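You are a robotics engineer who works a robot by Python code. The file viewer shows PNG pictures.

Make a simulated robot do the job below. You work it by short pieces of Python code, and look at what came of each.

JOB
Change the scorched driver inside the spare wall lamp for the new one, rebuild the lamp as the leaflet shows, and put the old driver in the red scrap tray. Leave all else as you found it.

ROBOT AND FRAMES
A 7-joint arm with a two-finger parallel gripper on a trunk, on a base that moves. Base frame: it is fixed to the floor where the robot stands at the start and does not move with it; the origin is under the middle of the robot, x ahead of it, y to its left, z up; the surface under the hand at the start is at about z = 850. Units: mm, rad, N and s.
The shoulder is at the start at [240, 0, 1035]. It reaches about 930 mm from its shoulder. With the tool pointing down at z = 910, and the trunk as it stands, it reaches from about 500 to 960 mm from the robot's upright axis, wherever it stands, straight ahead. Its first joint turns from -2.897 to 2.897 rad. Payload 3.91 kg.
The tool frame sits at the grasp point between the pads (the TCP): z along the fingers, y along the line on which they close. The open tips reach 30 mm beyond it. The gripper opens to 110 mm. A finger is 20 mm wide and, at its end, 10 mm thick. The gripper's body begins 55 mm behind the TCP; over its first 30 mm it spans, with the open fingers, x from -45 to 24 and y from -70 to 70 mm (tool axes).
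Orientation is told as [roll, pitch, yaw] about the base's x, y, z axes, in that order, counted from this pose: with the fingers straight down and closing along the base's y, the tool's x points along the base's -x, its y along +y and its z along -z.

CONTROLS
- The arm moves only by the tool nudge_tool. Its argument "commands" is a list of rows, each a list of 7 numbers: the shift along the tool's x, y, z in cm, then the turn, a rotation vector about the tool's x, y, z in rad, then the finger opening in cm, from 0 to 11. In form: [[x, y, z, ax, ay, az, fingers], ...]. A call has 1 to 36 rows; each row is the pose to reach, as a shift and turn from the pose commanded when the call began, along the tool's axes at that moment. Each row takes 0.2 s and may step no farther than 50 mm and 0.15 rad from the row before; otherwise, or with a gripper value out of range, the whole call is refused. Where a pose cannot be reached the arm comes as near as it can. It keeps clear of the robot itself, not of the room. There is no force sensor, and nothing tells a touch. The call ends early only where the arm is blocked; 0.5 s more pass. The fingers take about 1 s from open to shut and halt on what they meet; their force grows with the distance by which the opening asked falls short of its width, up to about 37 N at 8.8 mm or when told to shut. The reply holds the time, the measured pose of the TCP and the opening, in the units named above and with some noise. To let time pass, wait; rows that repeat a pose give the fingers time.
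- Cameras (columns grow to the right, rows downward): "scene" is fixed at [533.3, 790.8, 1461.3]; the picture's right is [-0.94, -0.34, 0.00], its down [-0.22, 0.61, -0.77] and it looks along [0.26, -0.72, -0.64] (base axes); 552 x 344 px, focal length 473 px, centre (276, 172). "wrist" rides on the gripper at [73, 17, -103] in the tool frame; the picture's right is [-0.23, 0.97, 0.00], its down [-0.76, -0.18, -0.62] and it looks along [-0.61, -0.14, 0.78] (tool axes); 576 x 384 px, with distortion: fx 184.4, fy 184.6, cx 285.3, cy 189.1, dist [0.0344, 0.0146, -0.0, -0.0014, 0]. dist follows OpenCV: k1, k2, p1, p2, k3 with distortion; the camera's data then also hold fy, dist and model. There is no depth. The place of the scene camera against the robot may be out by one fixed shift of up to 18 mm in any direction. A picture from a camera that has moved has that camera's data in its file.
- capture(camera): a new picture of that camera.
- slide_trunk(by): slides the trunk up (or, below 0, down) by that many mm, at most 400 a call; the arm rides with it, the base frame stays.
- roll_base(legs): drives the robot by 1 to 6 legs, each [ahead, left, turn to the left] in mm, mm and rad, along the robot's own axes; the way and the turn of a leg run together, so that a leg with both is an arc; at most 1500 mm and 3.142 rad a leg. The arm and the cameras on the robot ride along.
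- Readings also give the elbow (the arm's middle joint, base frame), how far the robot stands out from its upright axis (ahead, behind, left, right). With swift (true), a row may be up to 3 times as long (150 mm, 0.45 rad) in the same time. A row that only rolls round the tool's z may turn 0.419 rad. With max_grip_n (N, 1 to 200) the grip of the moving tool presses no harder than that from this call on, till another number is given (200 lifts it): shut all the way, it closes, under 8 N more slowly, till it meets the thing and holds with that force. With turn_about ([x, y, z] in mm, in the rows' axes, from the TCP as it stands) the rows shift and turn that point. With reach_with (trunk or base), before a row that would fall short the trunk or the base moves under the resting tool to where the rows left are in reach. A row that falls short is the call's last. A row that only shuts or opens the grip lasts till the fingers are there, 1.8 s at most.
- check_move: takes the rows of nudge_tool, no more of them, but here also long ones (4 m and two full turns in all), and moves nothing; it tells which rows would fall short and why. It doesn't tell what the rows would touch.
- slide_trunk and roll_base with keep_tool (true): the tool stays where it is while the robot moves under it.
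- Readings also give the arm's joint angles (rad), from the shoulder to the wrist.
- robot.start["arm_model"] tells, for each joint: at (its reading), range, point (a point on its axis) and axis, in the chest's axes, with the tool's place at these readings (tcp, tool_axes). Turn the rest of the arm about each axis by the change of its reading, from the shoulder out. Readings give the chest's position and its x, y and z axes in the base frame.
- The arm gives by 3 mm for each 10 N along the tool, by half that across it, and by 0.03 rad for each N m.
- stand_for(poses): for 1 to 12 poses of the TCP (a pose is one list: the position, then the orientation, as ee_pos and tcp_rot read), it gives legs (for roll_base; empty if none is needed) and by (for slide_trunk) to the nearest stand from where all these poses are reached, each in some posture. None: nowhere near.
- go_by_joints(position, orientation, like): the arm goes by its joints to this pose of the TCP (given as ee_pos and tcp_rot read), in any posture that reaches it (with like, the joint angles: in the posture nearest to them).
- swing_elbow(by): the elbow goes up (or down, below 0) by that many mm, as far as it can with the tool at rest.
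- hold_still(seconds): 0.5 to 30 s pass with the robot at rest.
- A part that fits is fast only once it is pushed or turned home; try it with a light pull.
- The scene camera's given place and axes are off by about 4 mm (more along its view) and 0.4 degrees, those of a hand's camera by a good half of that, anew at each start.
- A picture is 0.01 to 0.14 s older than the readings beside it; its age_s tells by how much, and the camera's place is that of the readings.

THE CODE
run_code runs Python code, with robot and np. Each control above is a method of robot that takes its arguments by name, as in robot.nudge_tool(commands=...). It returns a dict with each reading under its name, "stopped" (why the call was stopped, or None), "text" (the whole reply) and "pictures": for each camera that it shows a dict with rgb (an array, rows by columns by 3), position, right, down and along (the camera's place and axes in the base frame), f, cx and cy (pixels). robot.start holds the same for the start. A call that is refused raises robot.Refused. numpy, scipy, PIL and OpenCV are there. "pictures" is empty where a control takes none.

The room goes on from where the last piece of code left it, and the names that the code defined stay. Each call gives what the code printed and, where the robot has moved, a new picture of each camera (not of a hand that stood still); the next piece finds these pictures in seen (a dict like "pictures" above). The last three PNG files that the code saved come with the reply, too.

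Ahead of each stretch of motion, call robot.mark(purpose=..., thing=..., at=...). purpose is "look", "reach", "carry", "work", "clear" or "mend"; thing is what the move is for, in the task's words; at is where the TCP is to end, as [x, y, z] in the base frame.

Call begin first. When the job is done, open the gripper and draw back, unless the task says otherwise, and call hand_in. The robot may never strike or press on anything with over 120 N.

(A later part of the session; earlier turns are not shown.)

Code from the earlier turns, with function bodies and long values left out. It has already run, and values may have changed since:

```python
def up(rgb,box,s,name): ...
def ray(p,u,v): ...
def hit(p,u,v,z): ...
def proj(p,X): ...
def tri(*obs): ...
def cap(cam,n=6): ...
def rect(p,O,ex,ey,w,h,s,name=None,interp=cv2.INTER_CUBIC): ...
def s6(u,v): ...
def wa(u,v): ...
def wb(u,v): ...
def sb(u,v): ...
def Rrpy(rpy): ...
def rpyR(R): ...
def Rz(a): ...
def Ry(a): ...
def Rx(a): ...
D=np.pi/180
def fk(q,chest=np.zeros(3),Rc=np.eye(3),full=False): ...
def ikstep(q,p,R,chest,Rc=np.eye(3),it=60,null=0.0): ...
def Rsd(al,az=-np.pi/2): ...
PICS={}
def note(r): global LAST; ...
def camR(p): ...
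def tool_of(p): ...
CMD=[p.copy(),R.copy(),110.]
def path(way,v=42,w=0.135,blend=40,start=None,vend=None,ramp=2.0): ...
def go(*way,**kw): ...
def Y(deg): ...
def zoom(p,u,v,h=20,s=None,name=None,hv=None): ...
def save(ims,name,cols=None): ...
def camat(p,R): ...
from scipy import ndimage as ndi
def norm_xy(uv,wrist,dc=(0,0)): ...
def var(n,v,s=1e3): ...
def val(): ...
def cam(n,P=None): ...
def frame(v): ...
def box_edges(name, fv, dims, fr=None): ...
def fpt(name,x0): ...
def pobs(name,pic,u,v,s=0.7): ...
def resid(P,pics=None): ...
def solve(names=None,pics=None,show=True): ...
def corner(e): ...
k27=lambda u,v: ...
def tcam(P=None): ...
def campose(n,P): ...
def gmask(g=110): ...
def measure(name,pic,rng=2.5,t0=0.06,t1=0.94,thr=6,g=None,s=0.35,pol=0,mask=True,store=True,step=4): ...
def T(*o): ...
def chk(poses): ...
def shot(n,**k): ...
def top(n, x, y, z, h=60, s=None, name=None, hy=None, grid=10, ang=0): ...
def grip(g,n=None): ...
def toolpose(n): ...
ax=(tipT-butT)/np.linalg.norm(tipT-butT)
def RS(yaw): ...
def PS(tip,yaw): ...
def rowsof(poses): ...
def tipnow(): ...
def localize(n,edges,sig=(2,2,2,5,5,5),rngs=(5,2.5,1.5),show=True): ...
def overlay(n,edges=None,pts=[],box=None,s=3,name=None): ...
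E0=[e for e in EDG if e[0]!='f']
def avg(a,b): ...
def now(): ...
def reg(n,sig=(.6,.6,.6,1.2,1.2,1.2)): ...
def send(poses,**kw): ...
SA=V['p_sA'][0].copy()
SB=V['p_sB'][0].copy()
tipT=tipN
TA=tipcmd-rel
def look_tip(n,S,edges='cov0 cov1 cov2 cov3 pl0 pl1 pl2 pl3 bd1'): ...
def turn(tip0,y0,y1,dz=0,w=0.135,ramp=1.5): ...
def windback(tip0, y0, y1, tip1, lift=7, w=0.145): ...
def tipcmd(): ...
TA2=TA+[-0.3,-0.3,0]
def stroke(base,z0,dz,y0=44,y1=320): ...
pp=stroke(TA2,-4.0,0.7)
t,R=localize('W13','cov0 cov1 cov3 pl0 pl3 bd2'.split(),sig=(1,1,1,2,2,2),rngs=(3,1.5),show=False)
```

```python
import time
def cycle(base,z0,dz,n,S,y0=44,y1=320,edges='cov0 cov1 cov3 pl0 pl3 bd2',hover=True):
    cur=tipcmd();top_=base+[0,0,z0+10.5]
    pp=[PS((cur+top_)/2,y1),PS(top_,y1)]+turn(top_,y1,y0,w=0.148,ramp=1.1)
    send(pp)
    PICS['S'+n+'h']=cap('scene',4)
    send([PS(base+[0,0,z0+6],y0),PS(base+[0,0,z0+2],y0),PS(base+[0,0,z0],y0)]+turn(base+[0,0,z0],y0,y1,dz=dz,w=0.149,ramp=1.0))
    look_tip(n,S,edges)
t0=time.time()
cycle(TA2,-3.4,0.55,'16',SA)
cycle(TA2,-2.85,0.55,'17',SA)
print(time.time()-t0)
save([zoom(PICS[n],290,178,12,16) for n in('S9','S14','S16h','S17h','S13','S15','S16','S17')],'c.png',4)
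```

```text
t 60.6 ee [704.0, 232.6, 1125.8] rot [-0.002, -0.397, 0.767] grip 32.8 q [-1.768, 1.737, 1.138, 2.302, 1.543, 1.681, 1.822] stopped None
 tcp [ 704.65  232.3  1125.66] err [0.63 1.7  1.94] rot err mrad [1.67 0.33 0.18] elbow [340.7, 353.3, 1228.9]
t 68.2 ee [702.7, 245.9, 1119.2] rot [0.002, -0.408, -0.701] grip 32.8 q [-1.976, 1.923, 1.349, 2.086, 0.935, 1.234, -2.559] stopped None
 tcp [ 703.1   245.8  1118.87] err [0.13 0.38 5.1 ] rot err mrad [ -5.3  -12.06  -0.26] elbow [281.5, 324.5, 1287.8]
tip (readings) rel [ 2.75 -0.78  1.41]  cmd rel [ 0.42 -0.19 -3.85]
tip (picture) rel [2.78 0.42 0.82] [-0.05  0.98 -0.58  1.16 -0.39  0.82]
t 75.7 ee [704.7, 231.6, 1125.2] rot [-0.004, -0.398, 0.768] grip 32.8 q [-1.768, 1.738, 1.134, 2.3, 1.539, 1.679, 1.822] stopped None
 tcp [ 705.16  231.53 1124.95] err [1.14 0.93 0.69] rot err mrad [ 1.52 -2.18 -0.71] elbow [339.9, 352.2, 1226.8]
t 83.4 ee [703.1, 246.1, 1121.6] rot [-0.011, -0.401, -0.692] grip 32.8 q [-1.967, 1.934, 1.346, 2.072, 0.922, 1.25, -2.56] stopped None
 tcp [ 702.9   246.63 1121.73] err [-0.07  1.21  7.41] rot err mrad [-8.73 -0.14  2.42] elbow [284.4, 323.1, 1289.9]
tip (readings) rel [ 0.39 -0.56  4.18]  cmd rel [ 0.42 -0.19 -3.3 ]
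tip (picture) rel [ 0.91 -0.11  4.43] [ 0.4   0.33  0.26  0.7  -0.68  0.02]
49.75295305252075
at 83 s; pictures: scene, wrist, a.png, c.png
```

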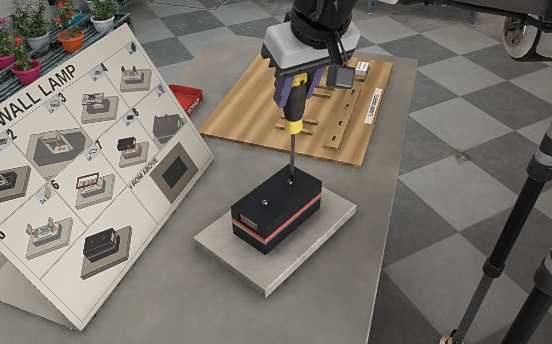

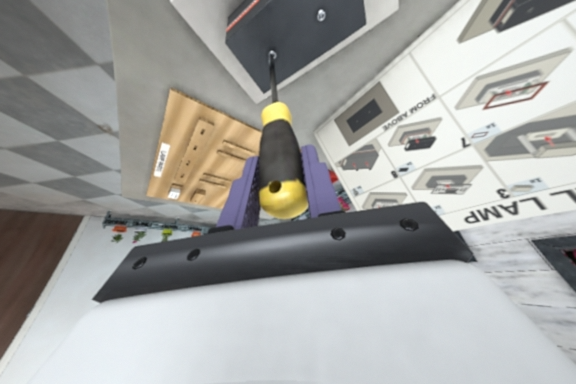

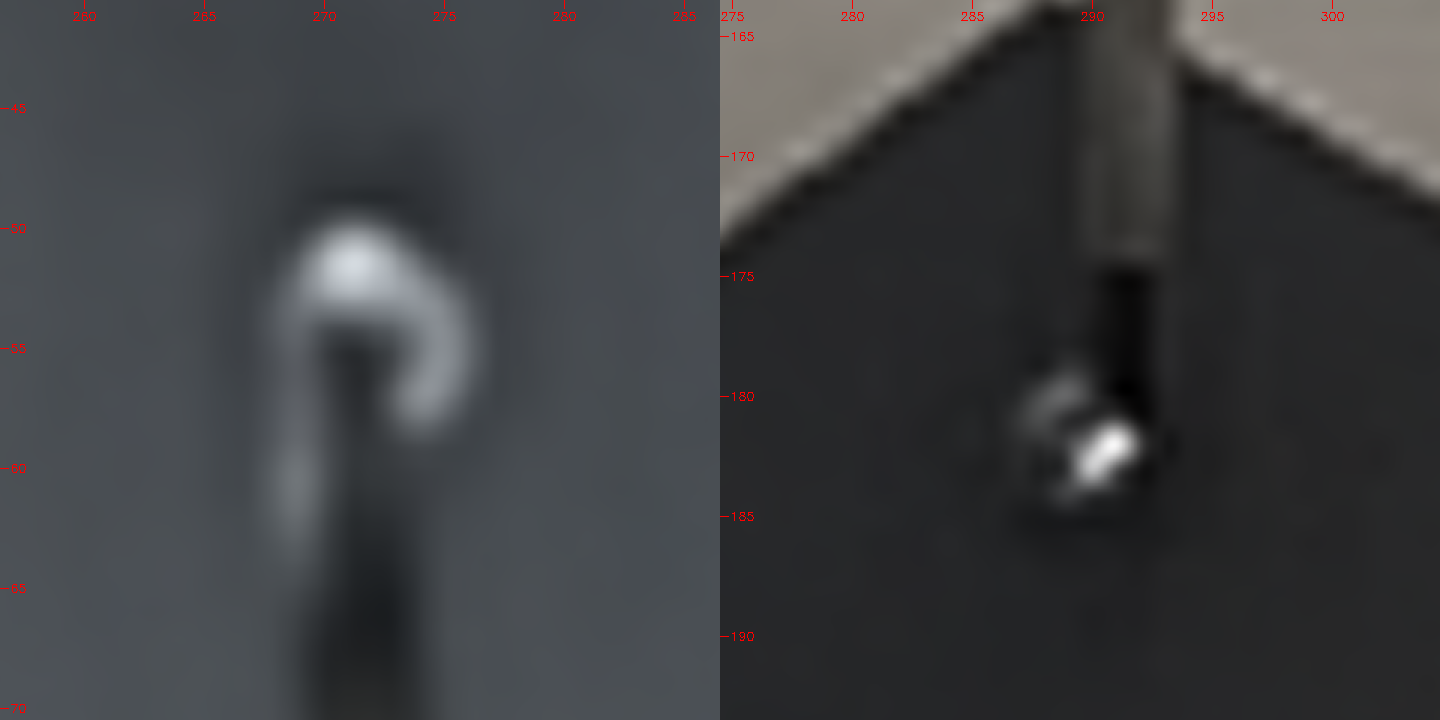

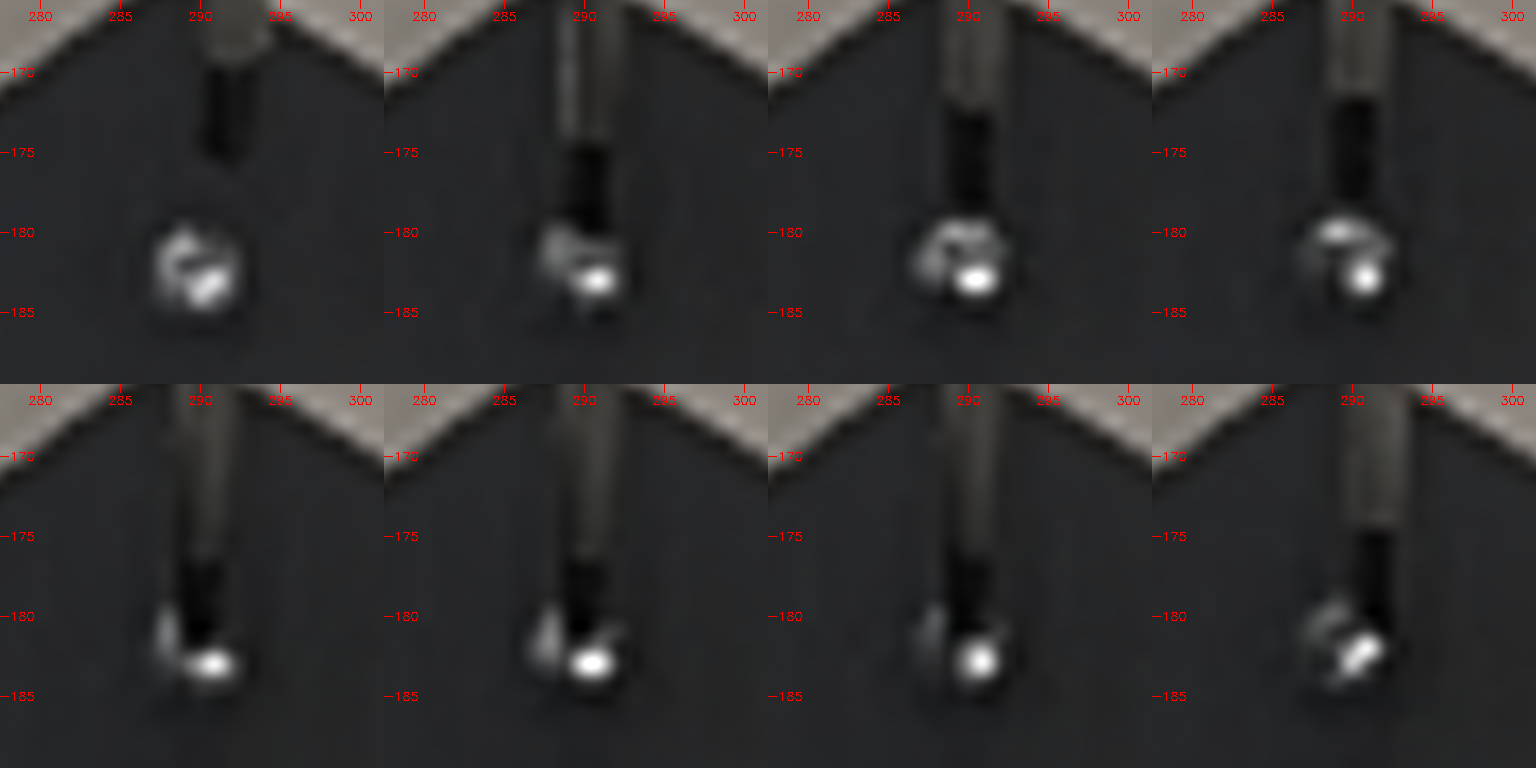

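```python
def yel(p):
    a=p['rgb'].astype(float);return ((a[...,0]+a[...,1])/2-a[...,2])/(a.max(2)+25)
def sdfeat(n):
    y=ndi.zoom(yel(PICS[n])[95:225,250:320],4,order=3,grid_mode=True,mode='nearest');m=y>0.33
    lab,k=ndi.label(m);out=[]
    for u,v in((277,113),(290,200)):
        l=lab[int((v-95)*4),int((u-250)*4)];mm=ndi.binary_fill_holes(lab==l);yy,xx=np.nonzero(mm)
        out+=[(xx.mean()+.5)/4-.5+250,(yy.mean()+.5)/4-.5+95,mm.sum()/16]
    return np.array(out)
for n in('W8','W9','W10','W11','W12','W13','W14','W15','W16','W17'): print(n,sdfeat(n))
save([zoom(PICS[n],280,135,34,5,hv=88) for n in('W9','W13','W15','W16','W17')],'a.png')
save([zoom(PICS[n],272,60,12,14,hv=20) for n in('W11','W13','W15','W16','W17')],'b.png')
```

```text
W8 [ 277.28  114.06  503.62  283.66  200.71 1615.12]
W9 [ 276.61  114.37  428.69  284.23  198.18 1316.44]
W10 [ 276.59  114.38  425.5   284.28  198.05 1309.5 ]
W11 [ 276.54  114.38  424.    284.3   198.17 1319.  ]
W12 [ 276.81  114.44  427.5   282.87  199.3  1275.81]
W13 [ 276.3   114.59  395.62  283.3   198.98 1435.12]
W14 [ 276.66  113.97  425.44  283.75  198.65 1302.38]
W15 [ 276.09  114.28  396.44  283.28  198.63 1434.75]
W16 [ 275.77  113.76  401.88  283.24  198.28 1440.06]
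W17 [ 275.51  113.47  392.75  283.26  197.98 1440.62]
at 83 s; pictures: a.png, b.png
```

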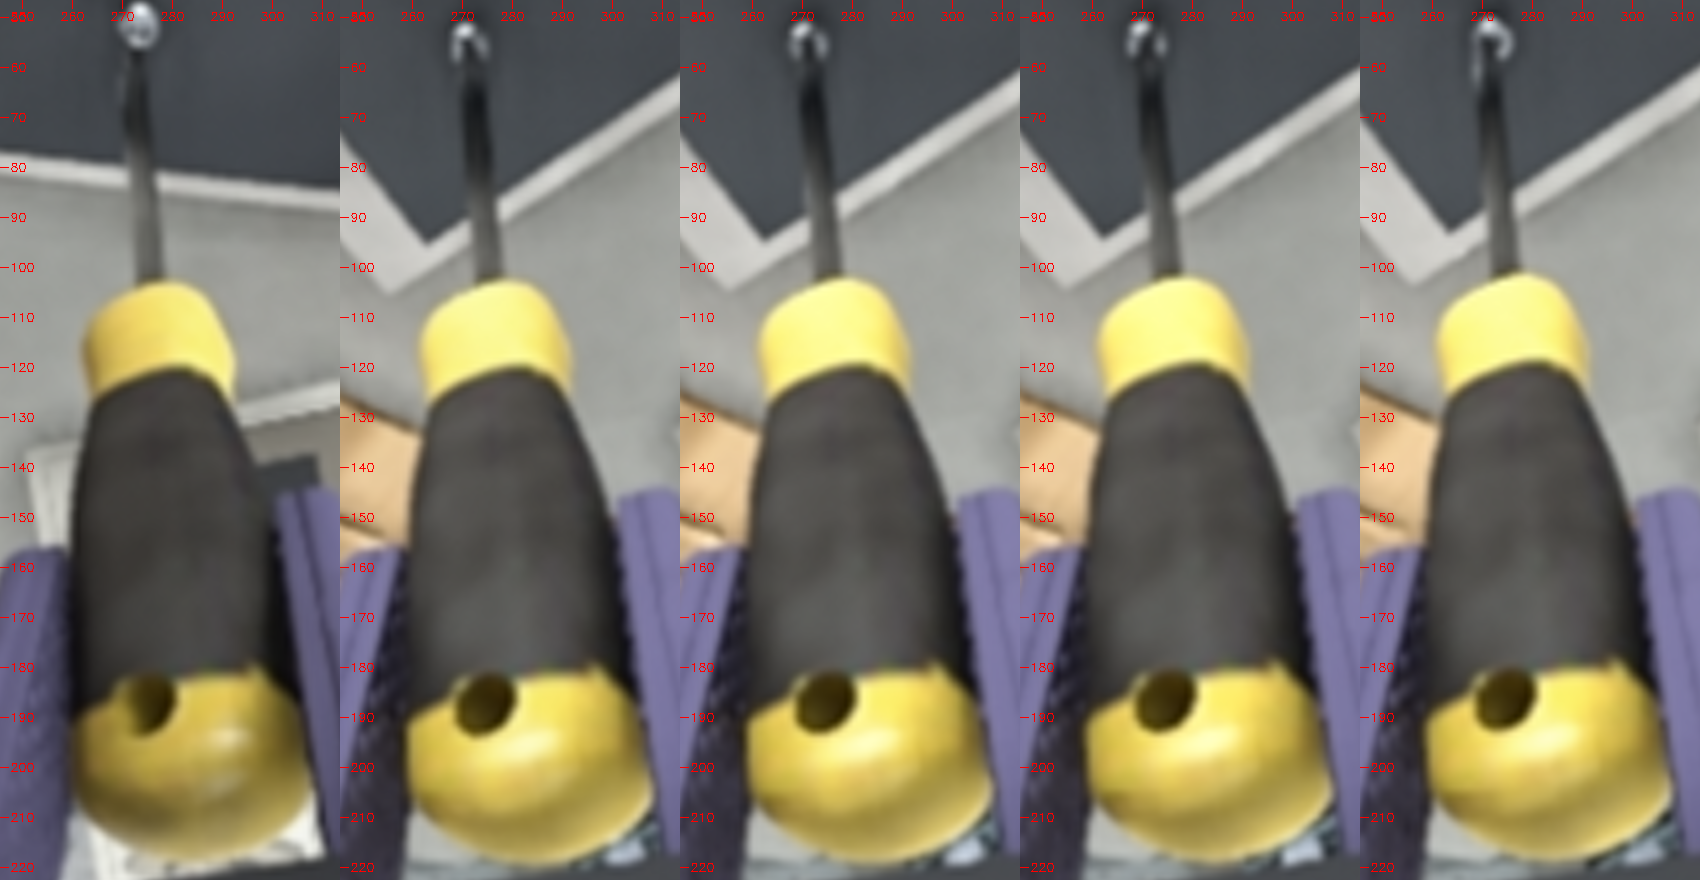

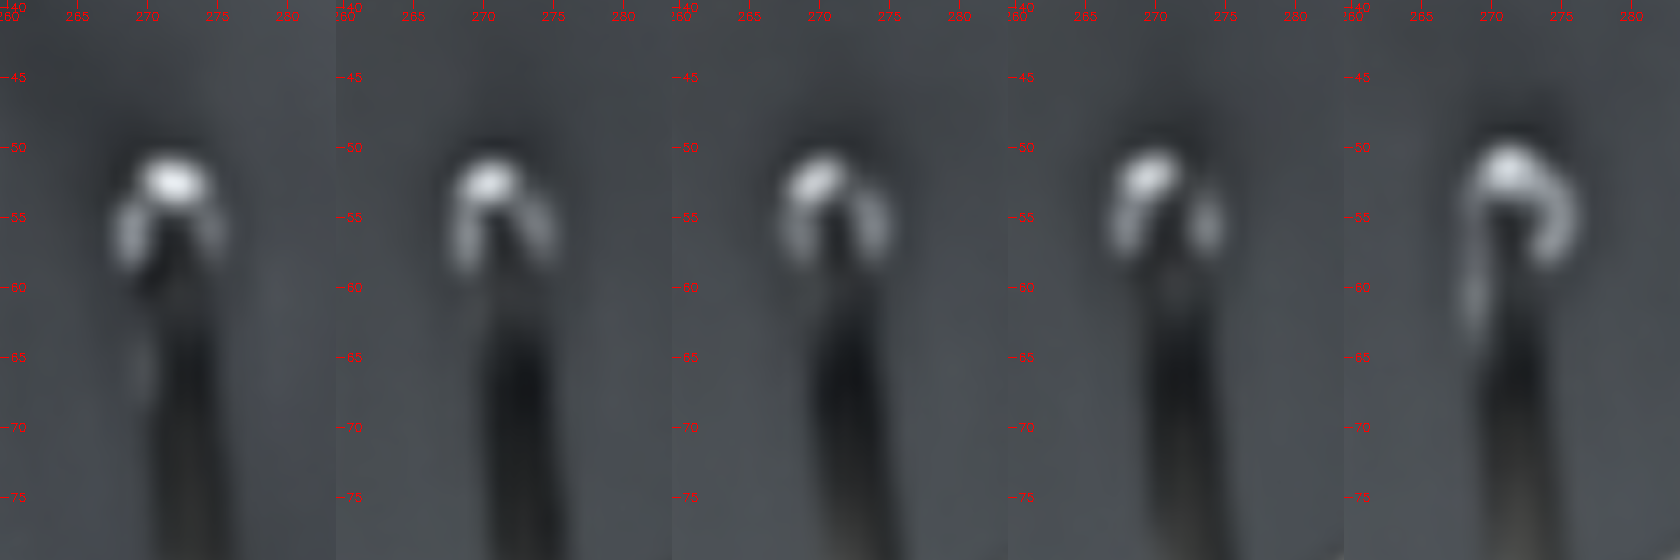

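```python
def settip(u,v):
    global tipT
    o,d=ray(tcam(),u,v);new=o+d*np.linalg.norm(tipT-o);print('tipT',tipT,'->',new);tipT=new
settip(271.0,54.5)
TA2=SA+[0,-0.6,0]
cur=tipcmd();top_=TA2+[0,0,10]
send([PS((cur+top_)/2,320),PS(top_,320)]+turn(top_,320,44,w=0.148,ramp=1.1)+[PS(TA2+[0,0,5],44)])
look_tip('18',SA,'cov0 cov1 pl0 pl1 pl2')
save([zoom(PICS[n],290,178,12,16) for n in('S9','S17h','S17','S18')],'c.png',4)
```

```text
tipT [ 60.38   0.94 173.47] -> [ 62.02  -0.45 173.45]
t 91.7 ee [703.3, 234.1, 1123.8] rot [-0.003, -0.395, 0.771] grip 32.8 q [-1.792, 1.78, 1.154, 2.299, 1.518, 1.634, 1.827] stopped None
 tcp [ 704.42  233.91 1124.02] err [0.69 1.67 0.8 ] rot err mrad [-0.81  1.33  2.62] elbow [333.8, 350.6, 1243.7]
tip (readings) rel [0.43 0.94 5.78]  cmd rel [ 0.  -0.6  5. ]
tip (picture) rel [0.27 1.08 4.59] [-0.09  0.1  -1.19  0.23  0.35 -0.54]
at 92 s; pictures: scene, wrist, a.png, c.png
```

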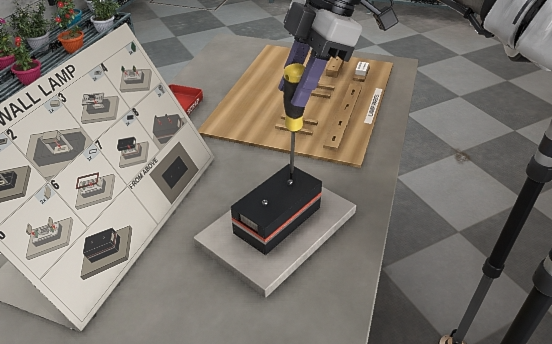

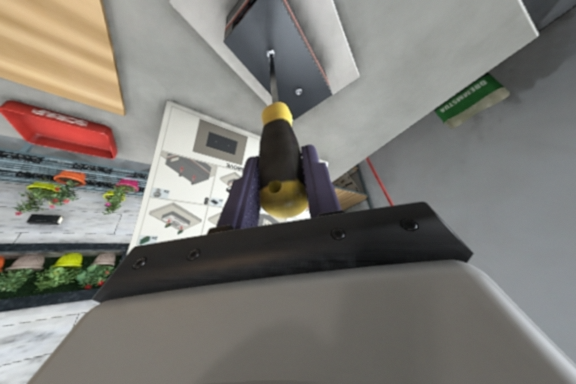

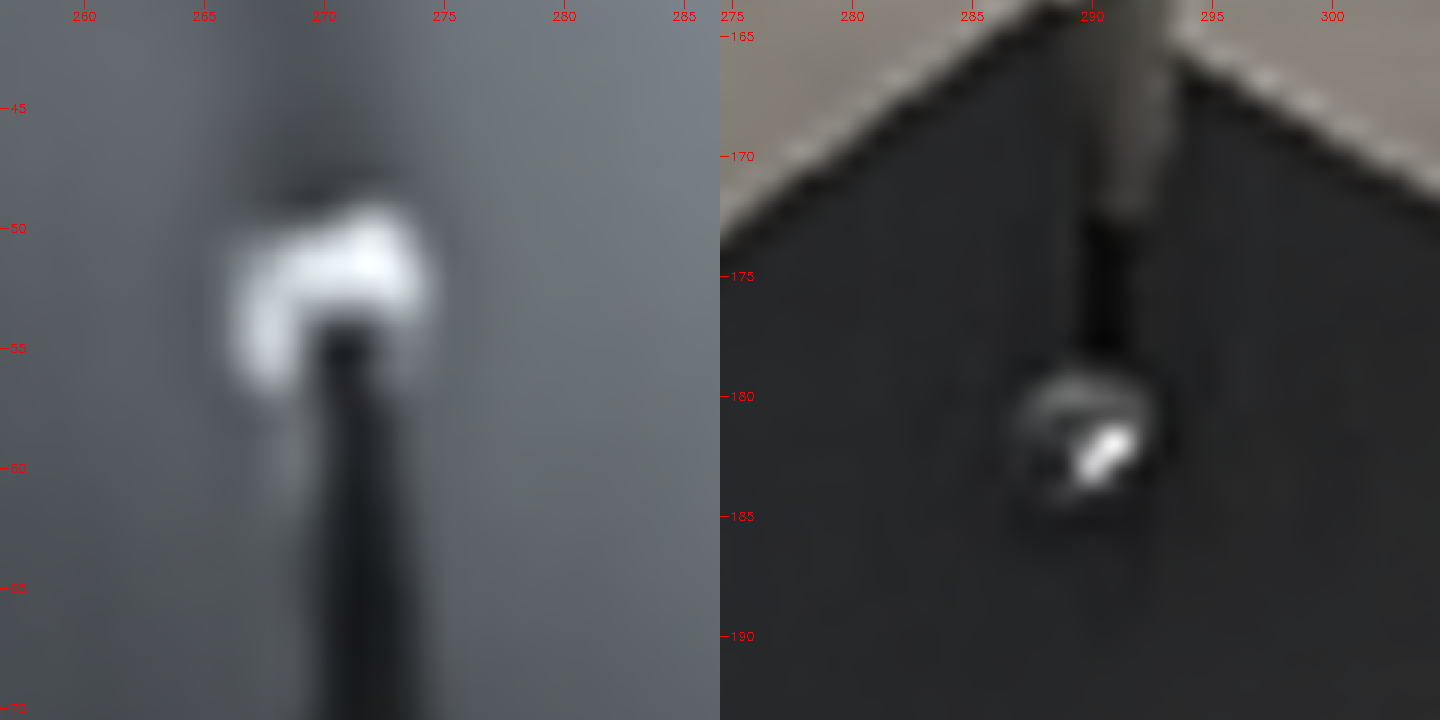

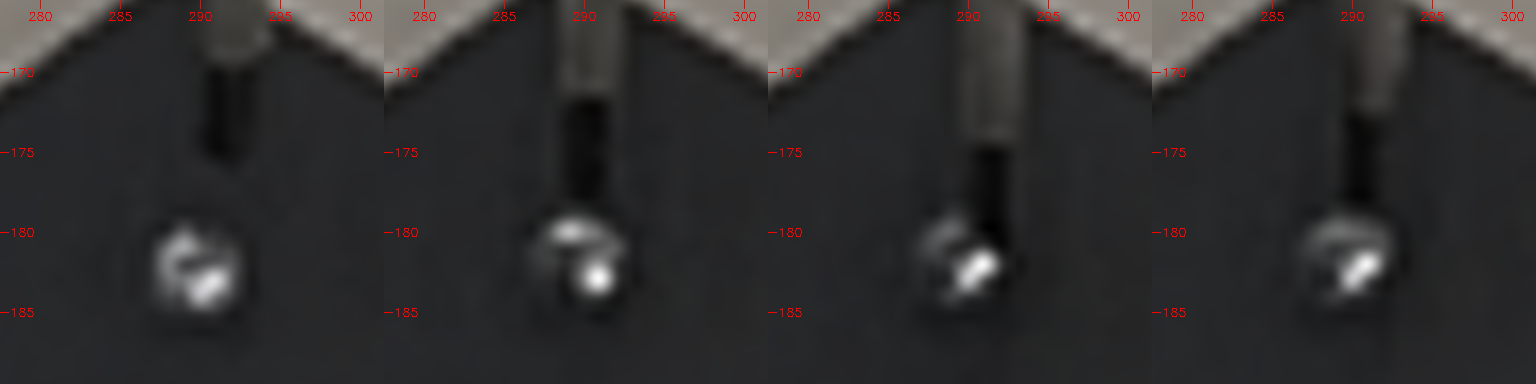

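```python
TA2=SA+[0.3,-0.9,0]
send([PS(TA2+[0,0,1],44),PS(TA2+[0,0,-2.6],44)]+turn(TA2+[0,0,-2.6],44,160,dz=0.2,w=0.13))
look_tip('19',SA,'cov0 cov1 cov2 cov3 pl0 pl1 pl3')
print(sdfeat('W19'))
save([zoom(PICS[n],290,178,12,16) for n in('S12','S16','S18','S19')],'c.png',4)
```

```text
t 95.9 ee [719.4, 236.0, 1118.7] rot [-0.003, -0.403, 2.789] grip 32.8 q [-1.456, 1.963, 1.463, 1.857, 1.136, 1.962, -0.073] stopped None
 tcp [ 719.76  236.04 1118.99] err [-0.5   2.36  3.17] rot err mrad [ 2.08  7.6  -3.12] elbow [453.6, 325.3, 1300.1]
tip (readings) rel [-1.58  1.88  0.85]  cmd rel [ 0.3 -0.9 -2.4]
tip (picture) rel [-0.48 -1.09  1.24] [ 1.19 -2.34  0.4  -3.37  0.48  0.27]
[ 275.86  112.69  407.38  281.92  194.81 1021.06]
at 96 s; pictures: scene, wrist, a.png, c.png
```

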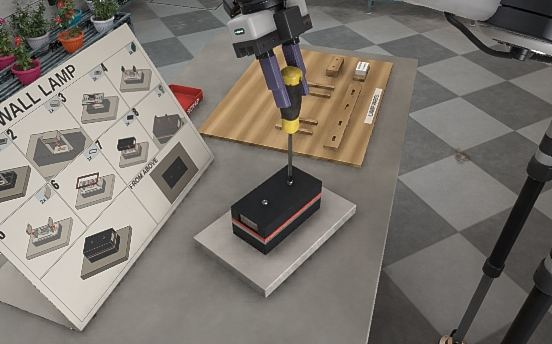

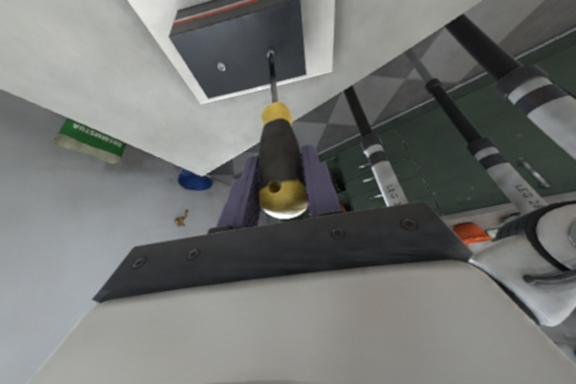

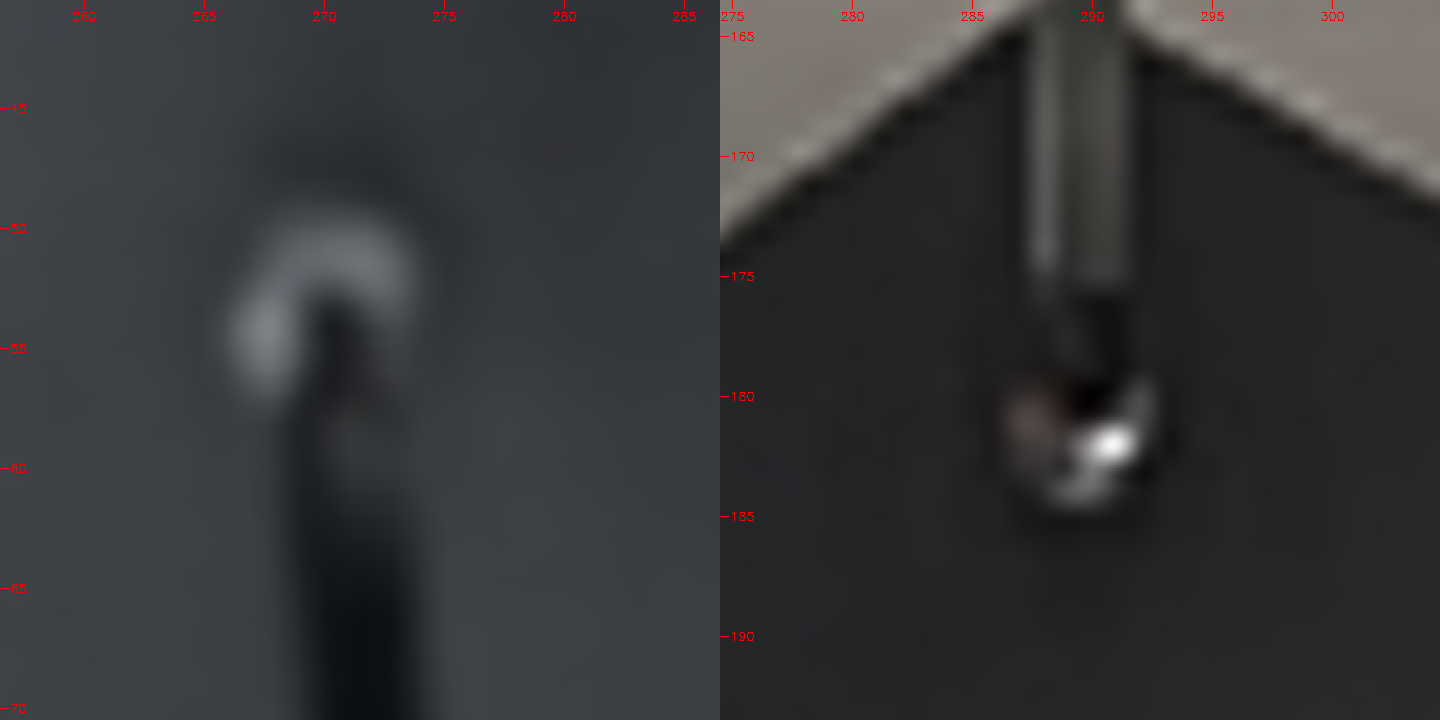

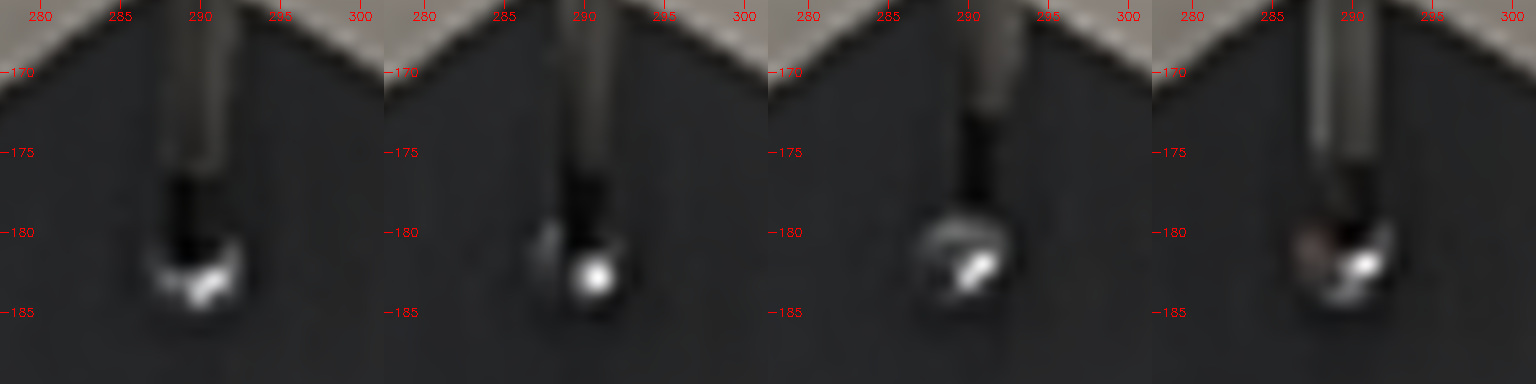

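```python
settip(270.4,53.6)
elat=np.cross([0,1,0],ax);elat/=np.linalg.norm(elat);print(elat)
def PS(tip,yaw,b=0):
    R=RS(yaw);return (np.array(tip,float)-R@(tipT-b*elat+np.array([0,0.3*b,0])),R,0)
def turn(tip0,y0,y1,dz=0,w=0.135,ramp=1.5,b=0):
    T_=abs(y1-y0)*D/w;n=1
    while True:
        k=np.arange(n)+0.5;sp=np.minimum(1,np.minimum(k+0.3,n-k+0.2)/ramp)
        if sp.sum()>=T_: break
        n+=1
    s=np.cumsum(sp)/sp.sum()
    return [PS(np.array(tip0)+[0,0,dz*x],y0+(y1-y0)*x,b) for x in s]
TA2=SA+[0.3,-0.6,0]
send(turn(TA2+[0,0,-2.4],160,320,dz=0.3,w=0.14,b=2.3))
look_tip('20',SA,'cov0 cov1 cov3 pl0 pl3 bd2')
print(sdfeat('W20'))
save([zoom(PICS[n],290,178,12,16) for n in('S15','S16','S19','S20')],'c.png',4)
```

```text
tipT [ 62.02  -0.45 173.45] -> [ 62.97  -0.91 173.45]
[ 0.92  0.   -0.39]
t 100.5 ee [704.4, 246.0, 1119.1] rot [-0.001, -0.409, -0.702] grip 32.8 q [-1.97, 1.927, 1.342, 2.075, 0.927, 1.243, -2.555] stopped None
 tcp [ 704.12  246.4  1119.32] err [0.45 0.56 2.83] rot err mrad [ -6.65 -11.56  -2.87] elbow [281.1, 322.8, 1285.0]
tip (readings) rel [ 0.66 -0.33  0.86]  cmd rel [-1.9   0.35 -2.1 ]
tip (picture) rel [0.77 0.4  1.18] [ 0.03  0.6   0.33  0.64 -0.38  1.1 ]
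[ 275.5   113.17  388.12  283.19  197.74 1444.69]
at 100 s; pictures: scene, wrist, a.png, c.png
```

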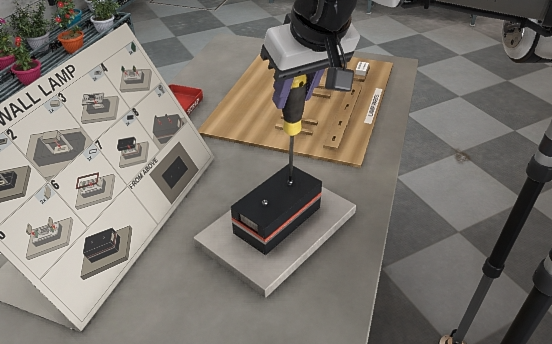

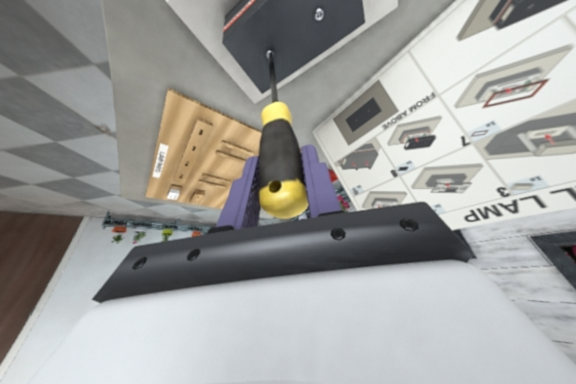

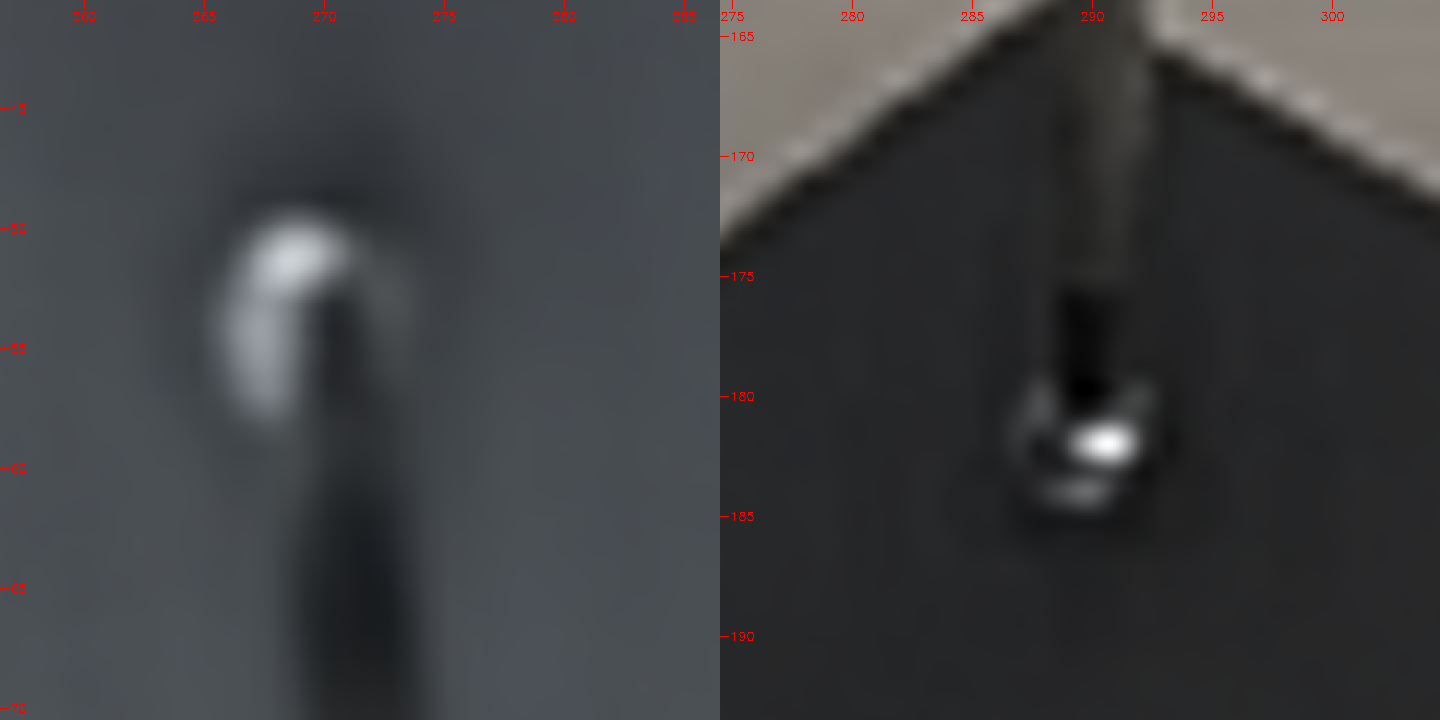

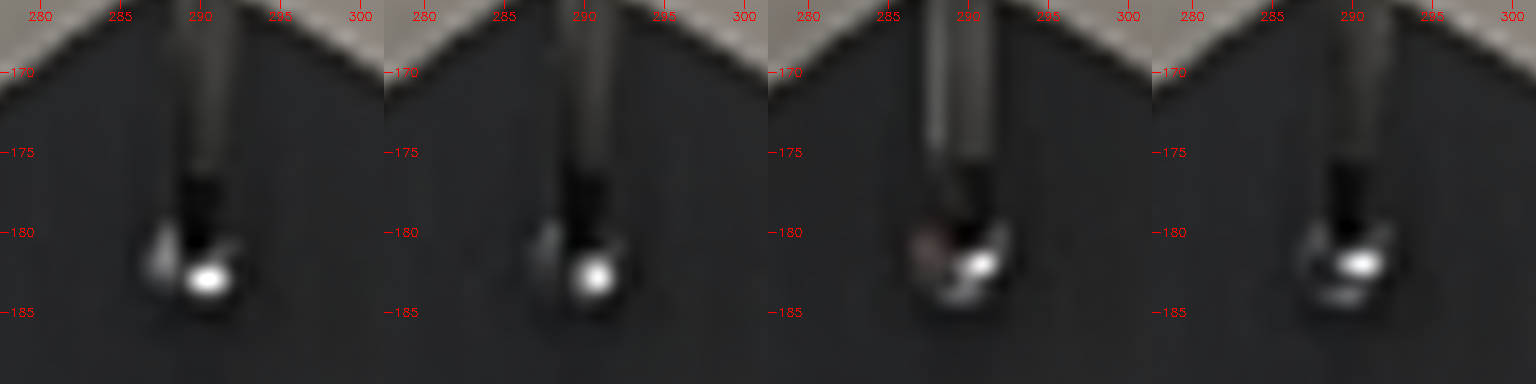

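```python
A=hit(cam('S0'),81,330.5,850); B=hit(cam('S0'),214,158,850)
o,d=ray(cam('S0'),127,23.5);e=(B-A)/np.linalg.norm(B-A);C=o+((B-o)@e)/(d@e)*d;ey=(B-C)/np.linalg.norm(B-C);print(A,B,C)
LEAF=(C-e*420,e,ey)
for n,f in(('W20','a.png'),('W12','b.png'),('W14','c.png')):
    rect(cam(n),*LEAF,425,230,3.6,f)
```

```text
[914.99 549.21 850.  ] [910.12 130.17 850.  ] [1057.09  128.45 1112.66]
at 100 s; pictures: a.png, b.png, c.png
```

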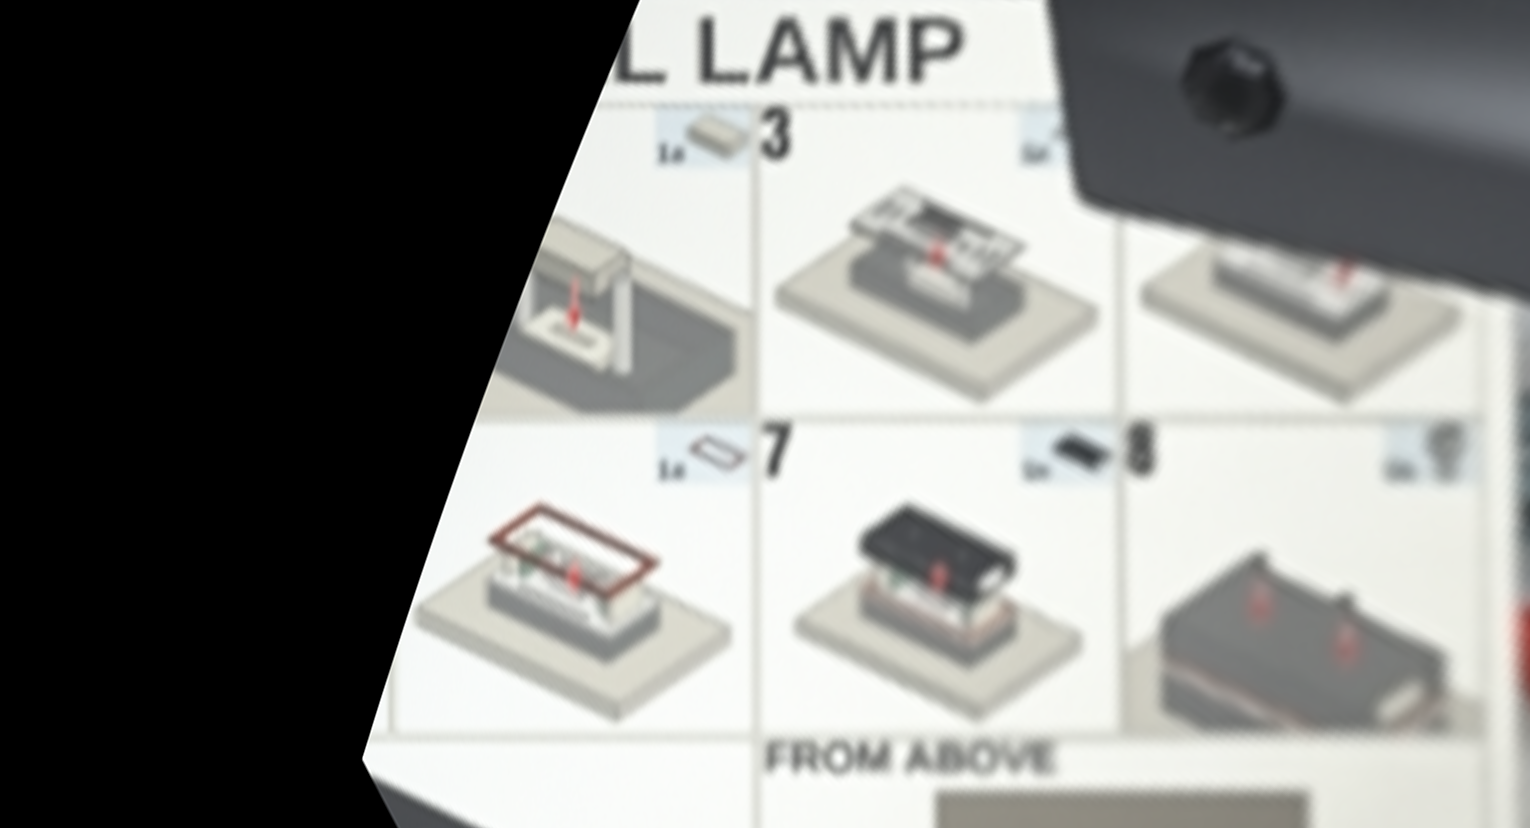

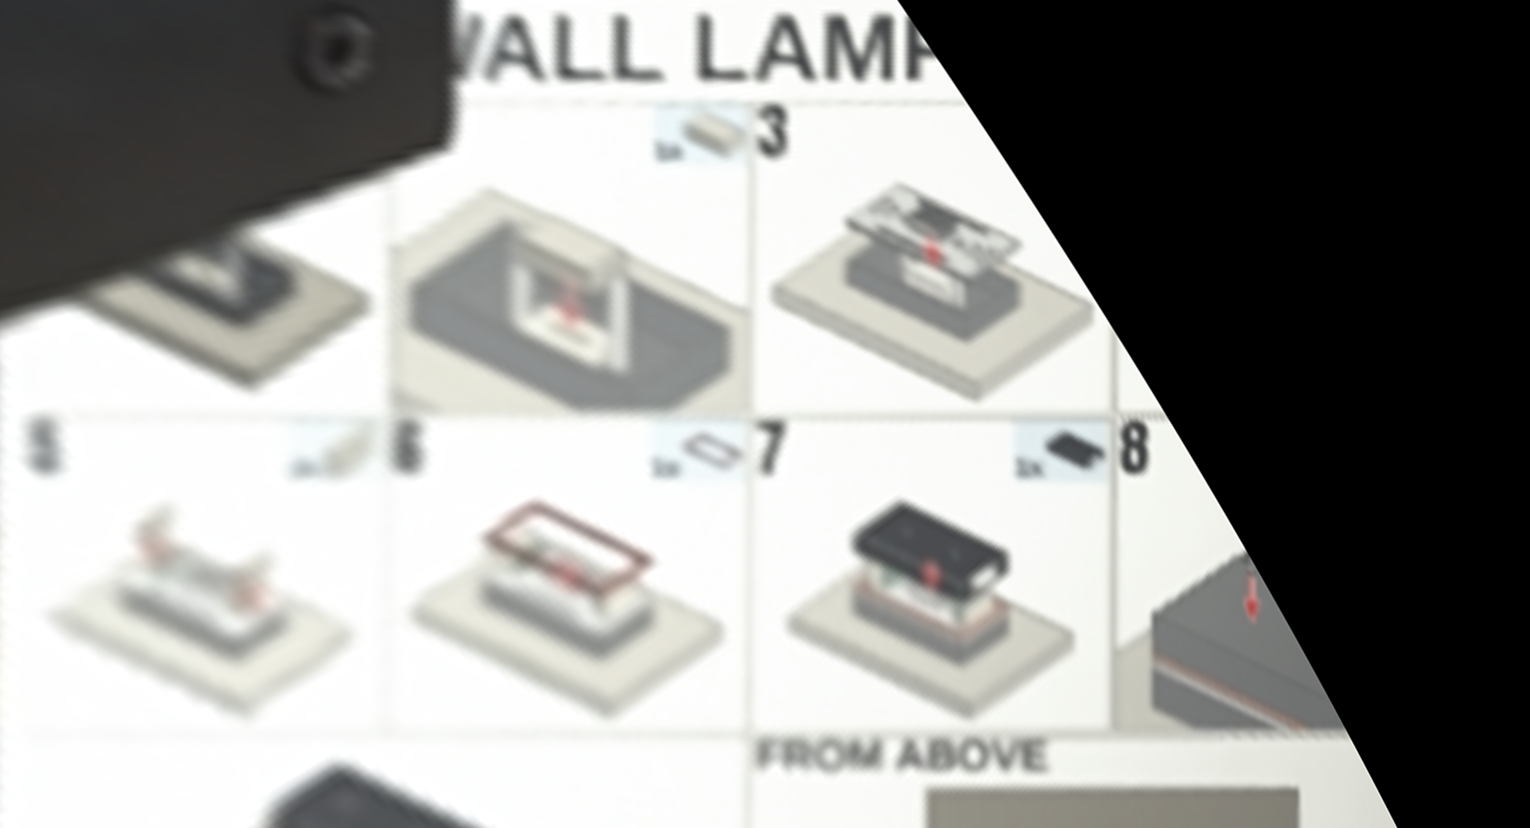

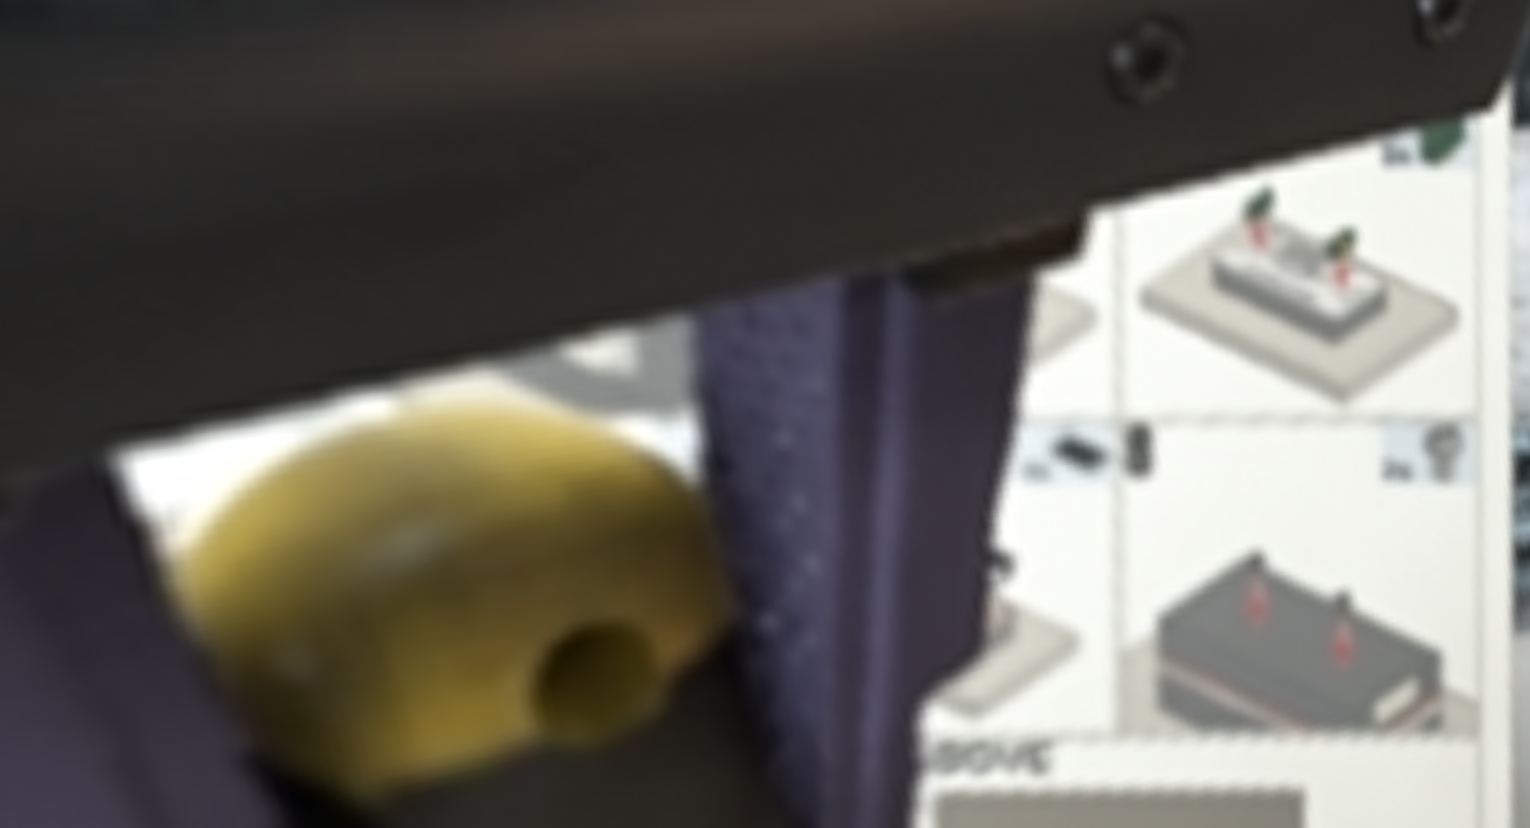

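```python
def wind(S,zhead,n,y1=320,y0=44,off=(0.3,-0.9),edges='cov0 cov1 pl0 pl1 pl2'):
    base=S+[off[0],off[1],zhead];cur=tipcmd();top_=base+[0,0,7.5]
    send([PS((cur+top_)/2,y1),PS(top_,y1)]+turn(top_,y1,y0,w=0.148,ramp=1.1)+[PS(base+[0,0,3],y0)])
    look_tip(n,S,edges)
def drive(S,zhead,n,y0=44,y1=320,off=(0.3,-0.9),dz=0.52,press=4.7,edges='cov0 cov1 cov3 pl0 pl3 bd2',b=2.2):
    base=S+[off[0],off[1],zhead]
    send([PS(base+[0,0,-1.2],y0),PS(base+[0,0,-press],y0,b*0.7)]+turn(base+[0,0.3,-press],y0,y1,dz=dz,w=0.149,ramp=1.0,b=b))
    look_tip(n,S,edges);print(sdfeat('W'+n))
wind(SA,2.7,'21')
save([zoom(PICS[n],290,178,12,16) for n in('S9','S18','S20','S21')],'c.png',4)
```

```text
t 108.8 ee [704.8, 233.6, 1126.4] rot [-0.004, -0.398, 0.771] grip 32.8 q [-1.789, 1.775, 1.152, 2.299, 1.524, 1.637, 1.827] stopped None
 tcp [ 704.64  233.79 1125.67] err [0.29 0.91 1.39] rot err mrad [ 1.69 -1.71  3.12] elbow [338.9, 347.1, 1245.5]
tip (readings) rel [0.89 0.34 7.11]  cmd rel [ 0.3 -0.9  5.7]
tip (picture) rel [0.95 0.53 5.66] [ 0.09  0.11 -1.44  0.45  0.26 -1.02]
at 109 s; pictures: scene, wrist, a.png, c.png
```

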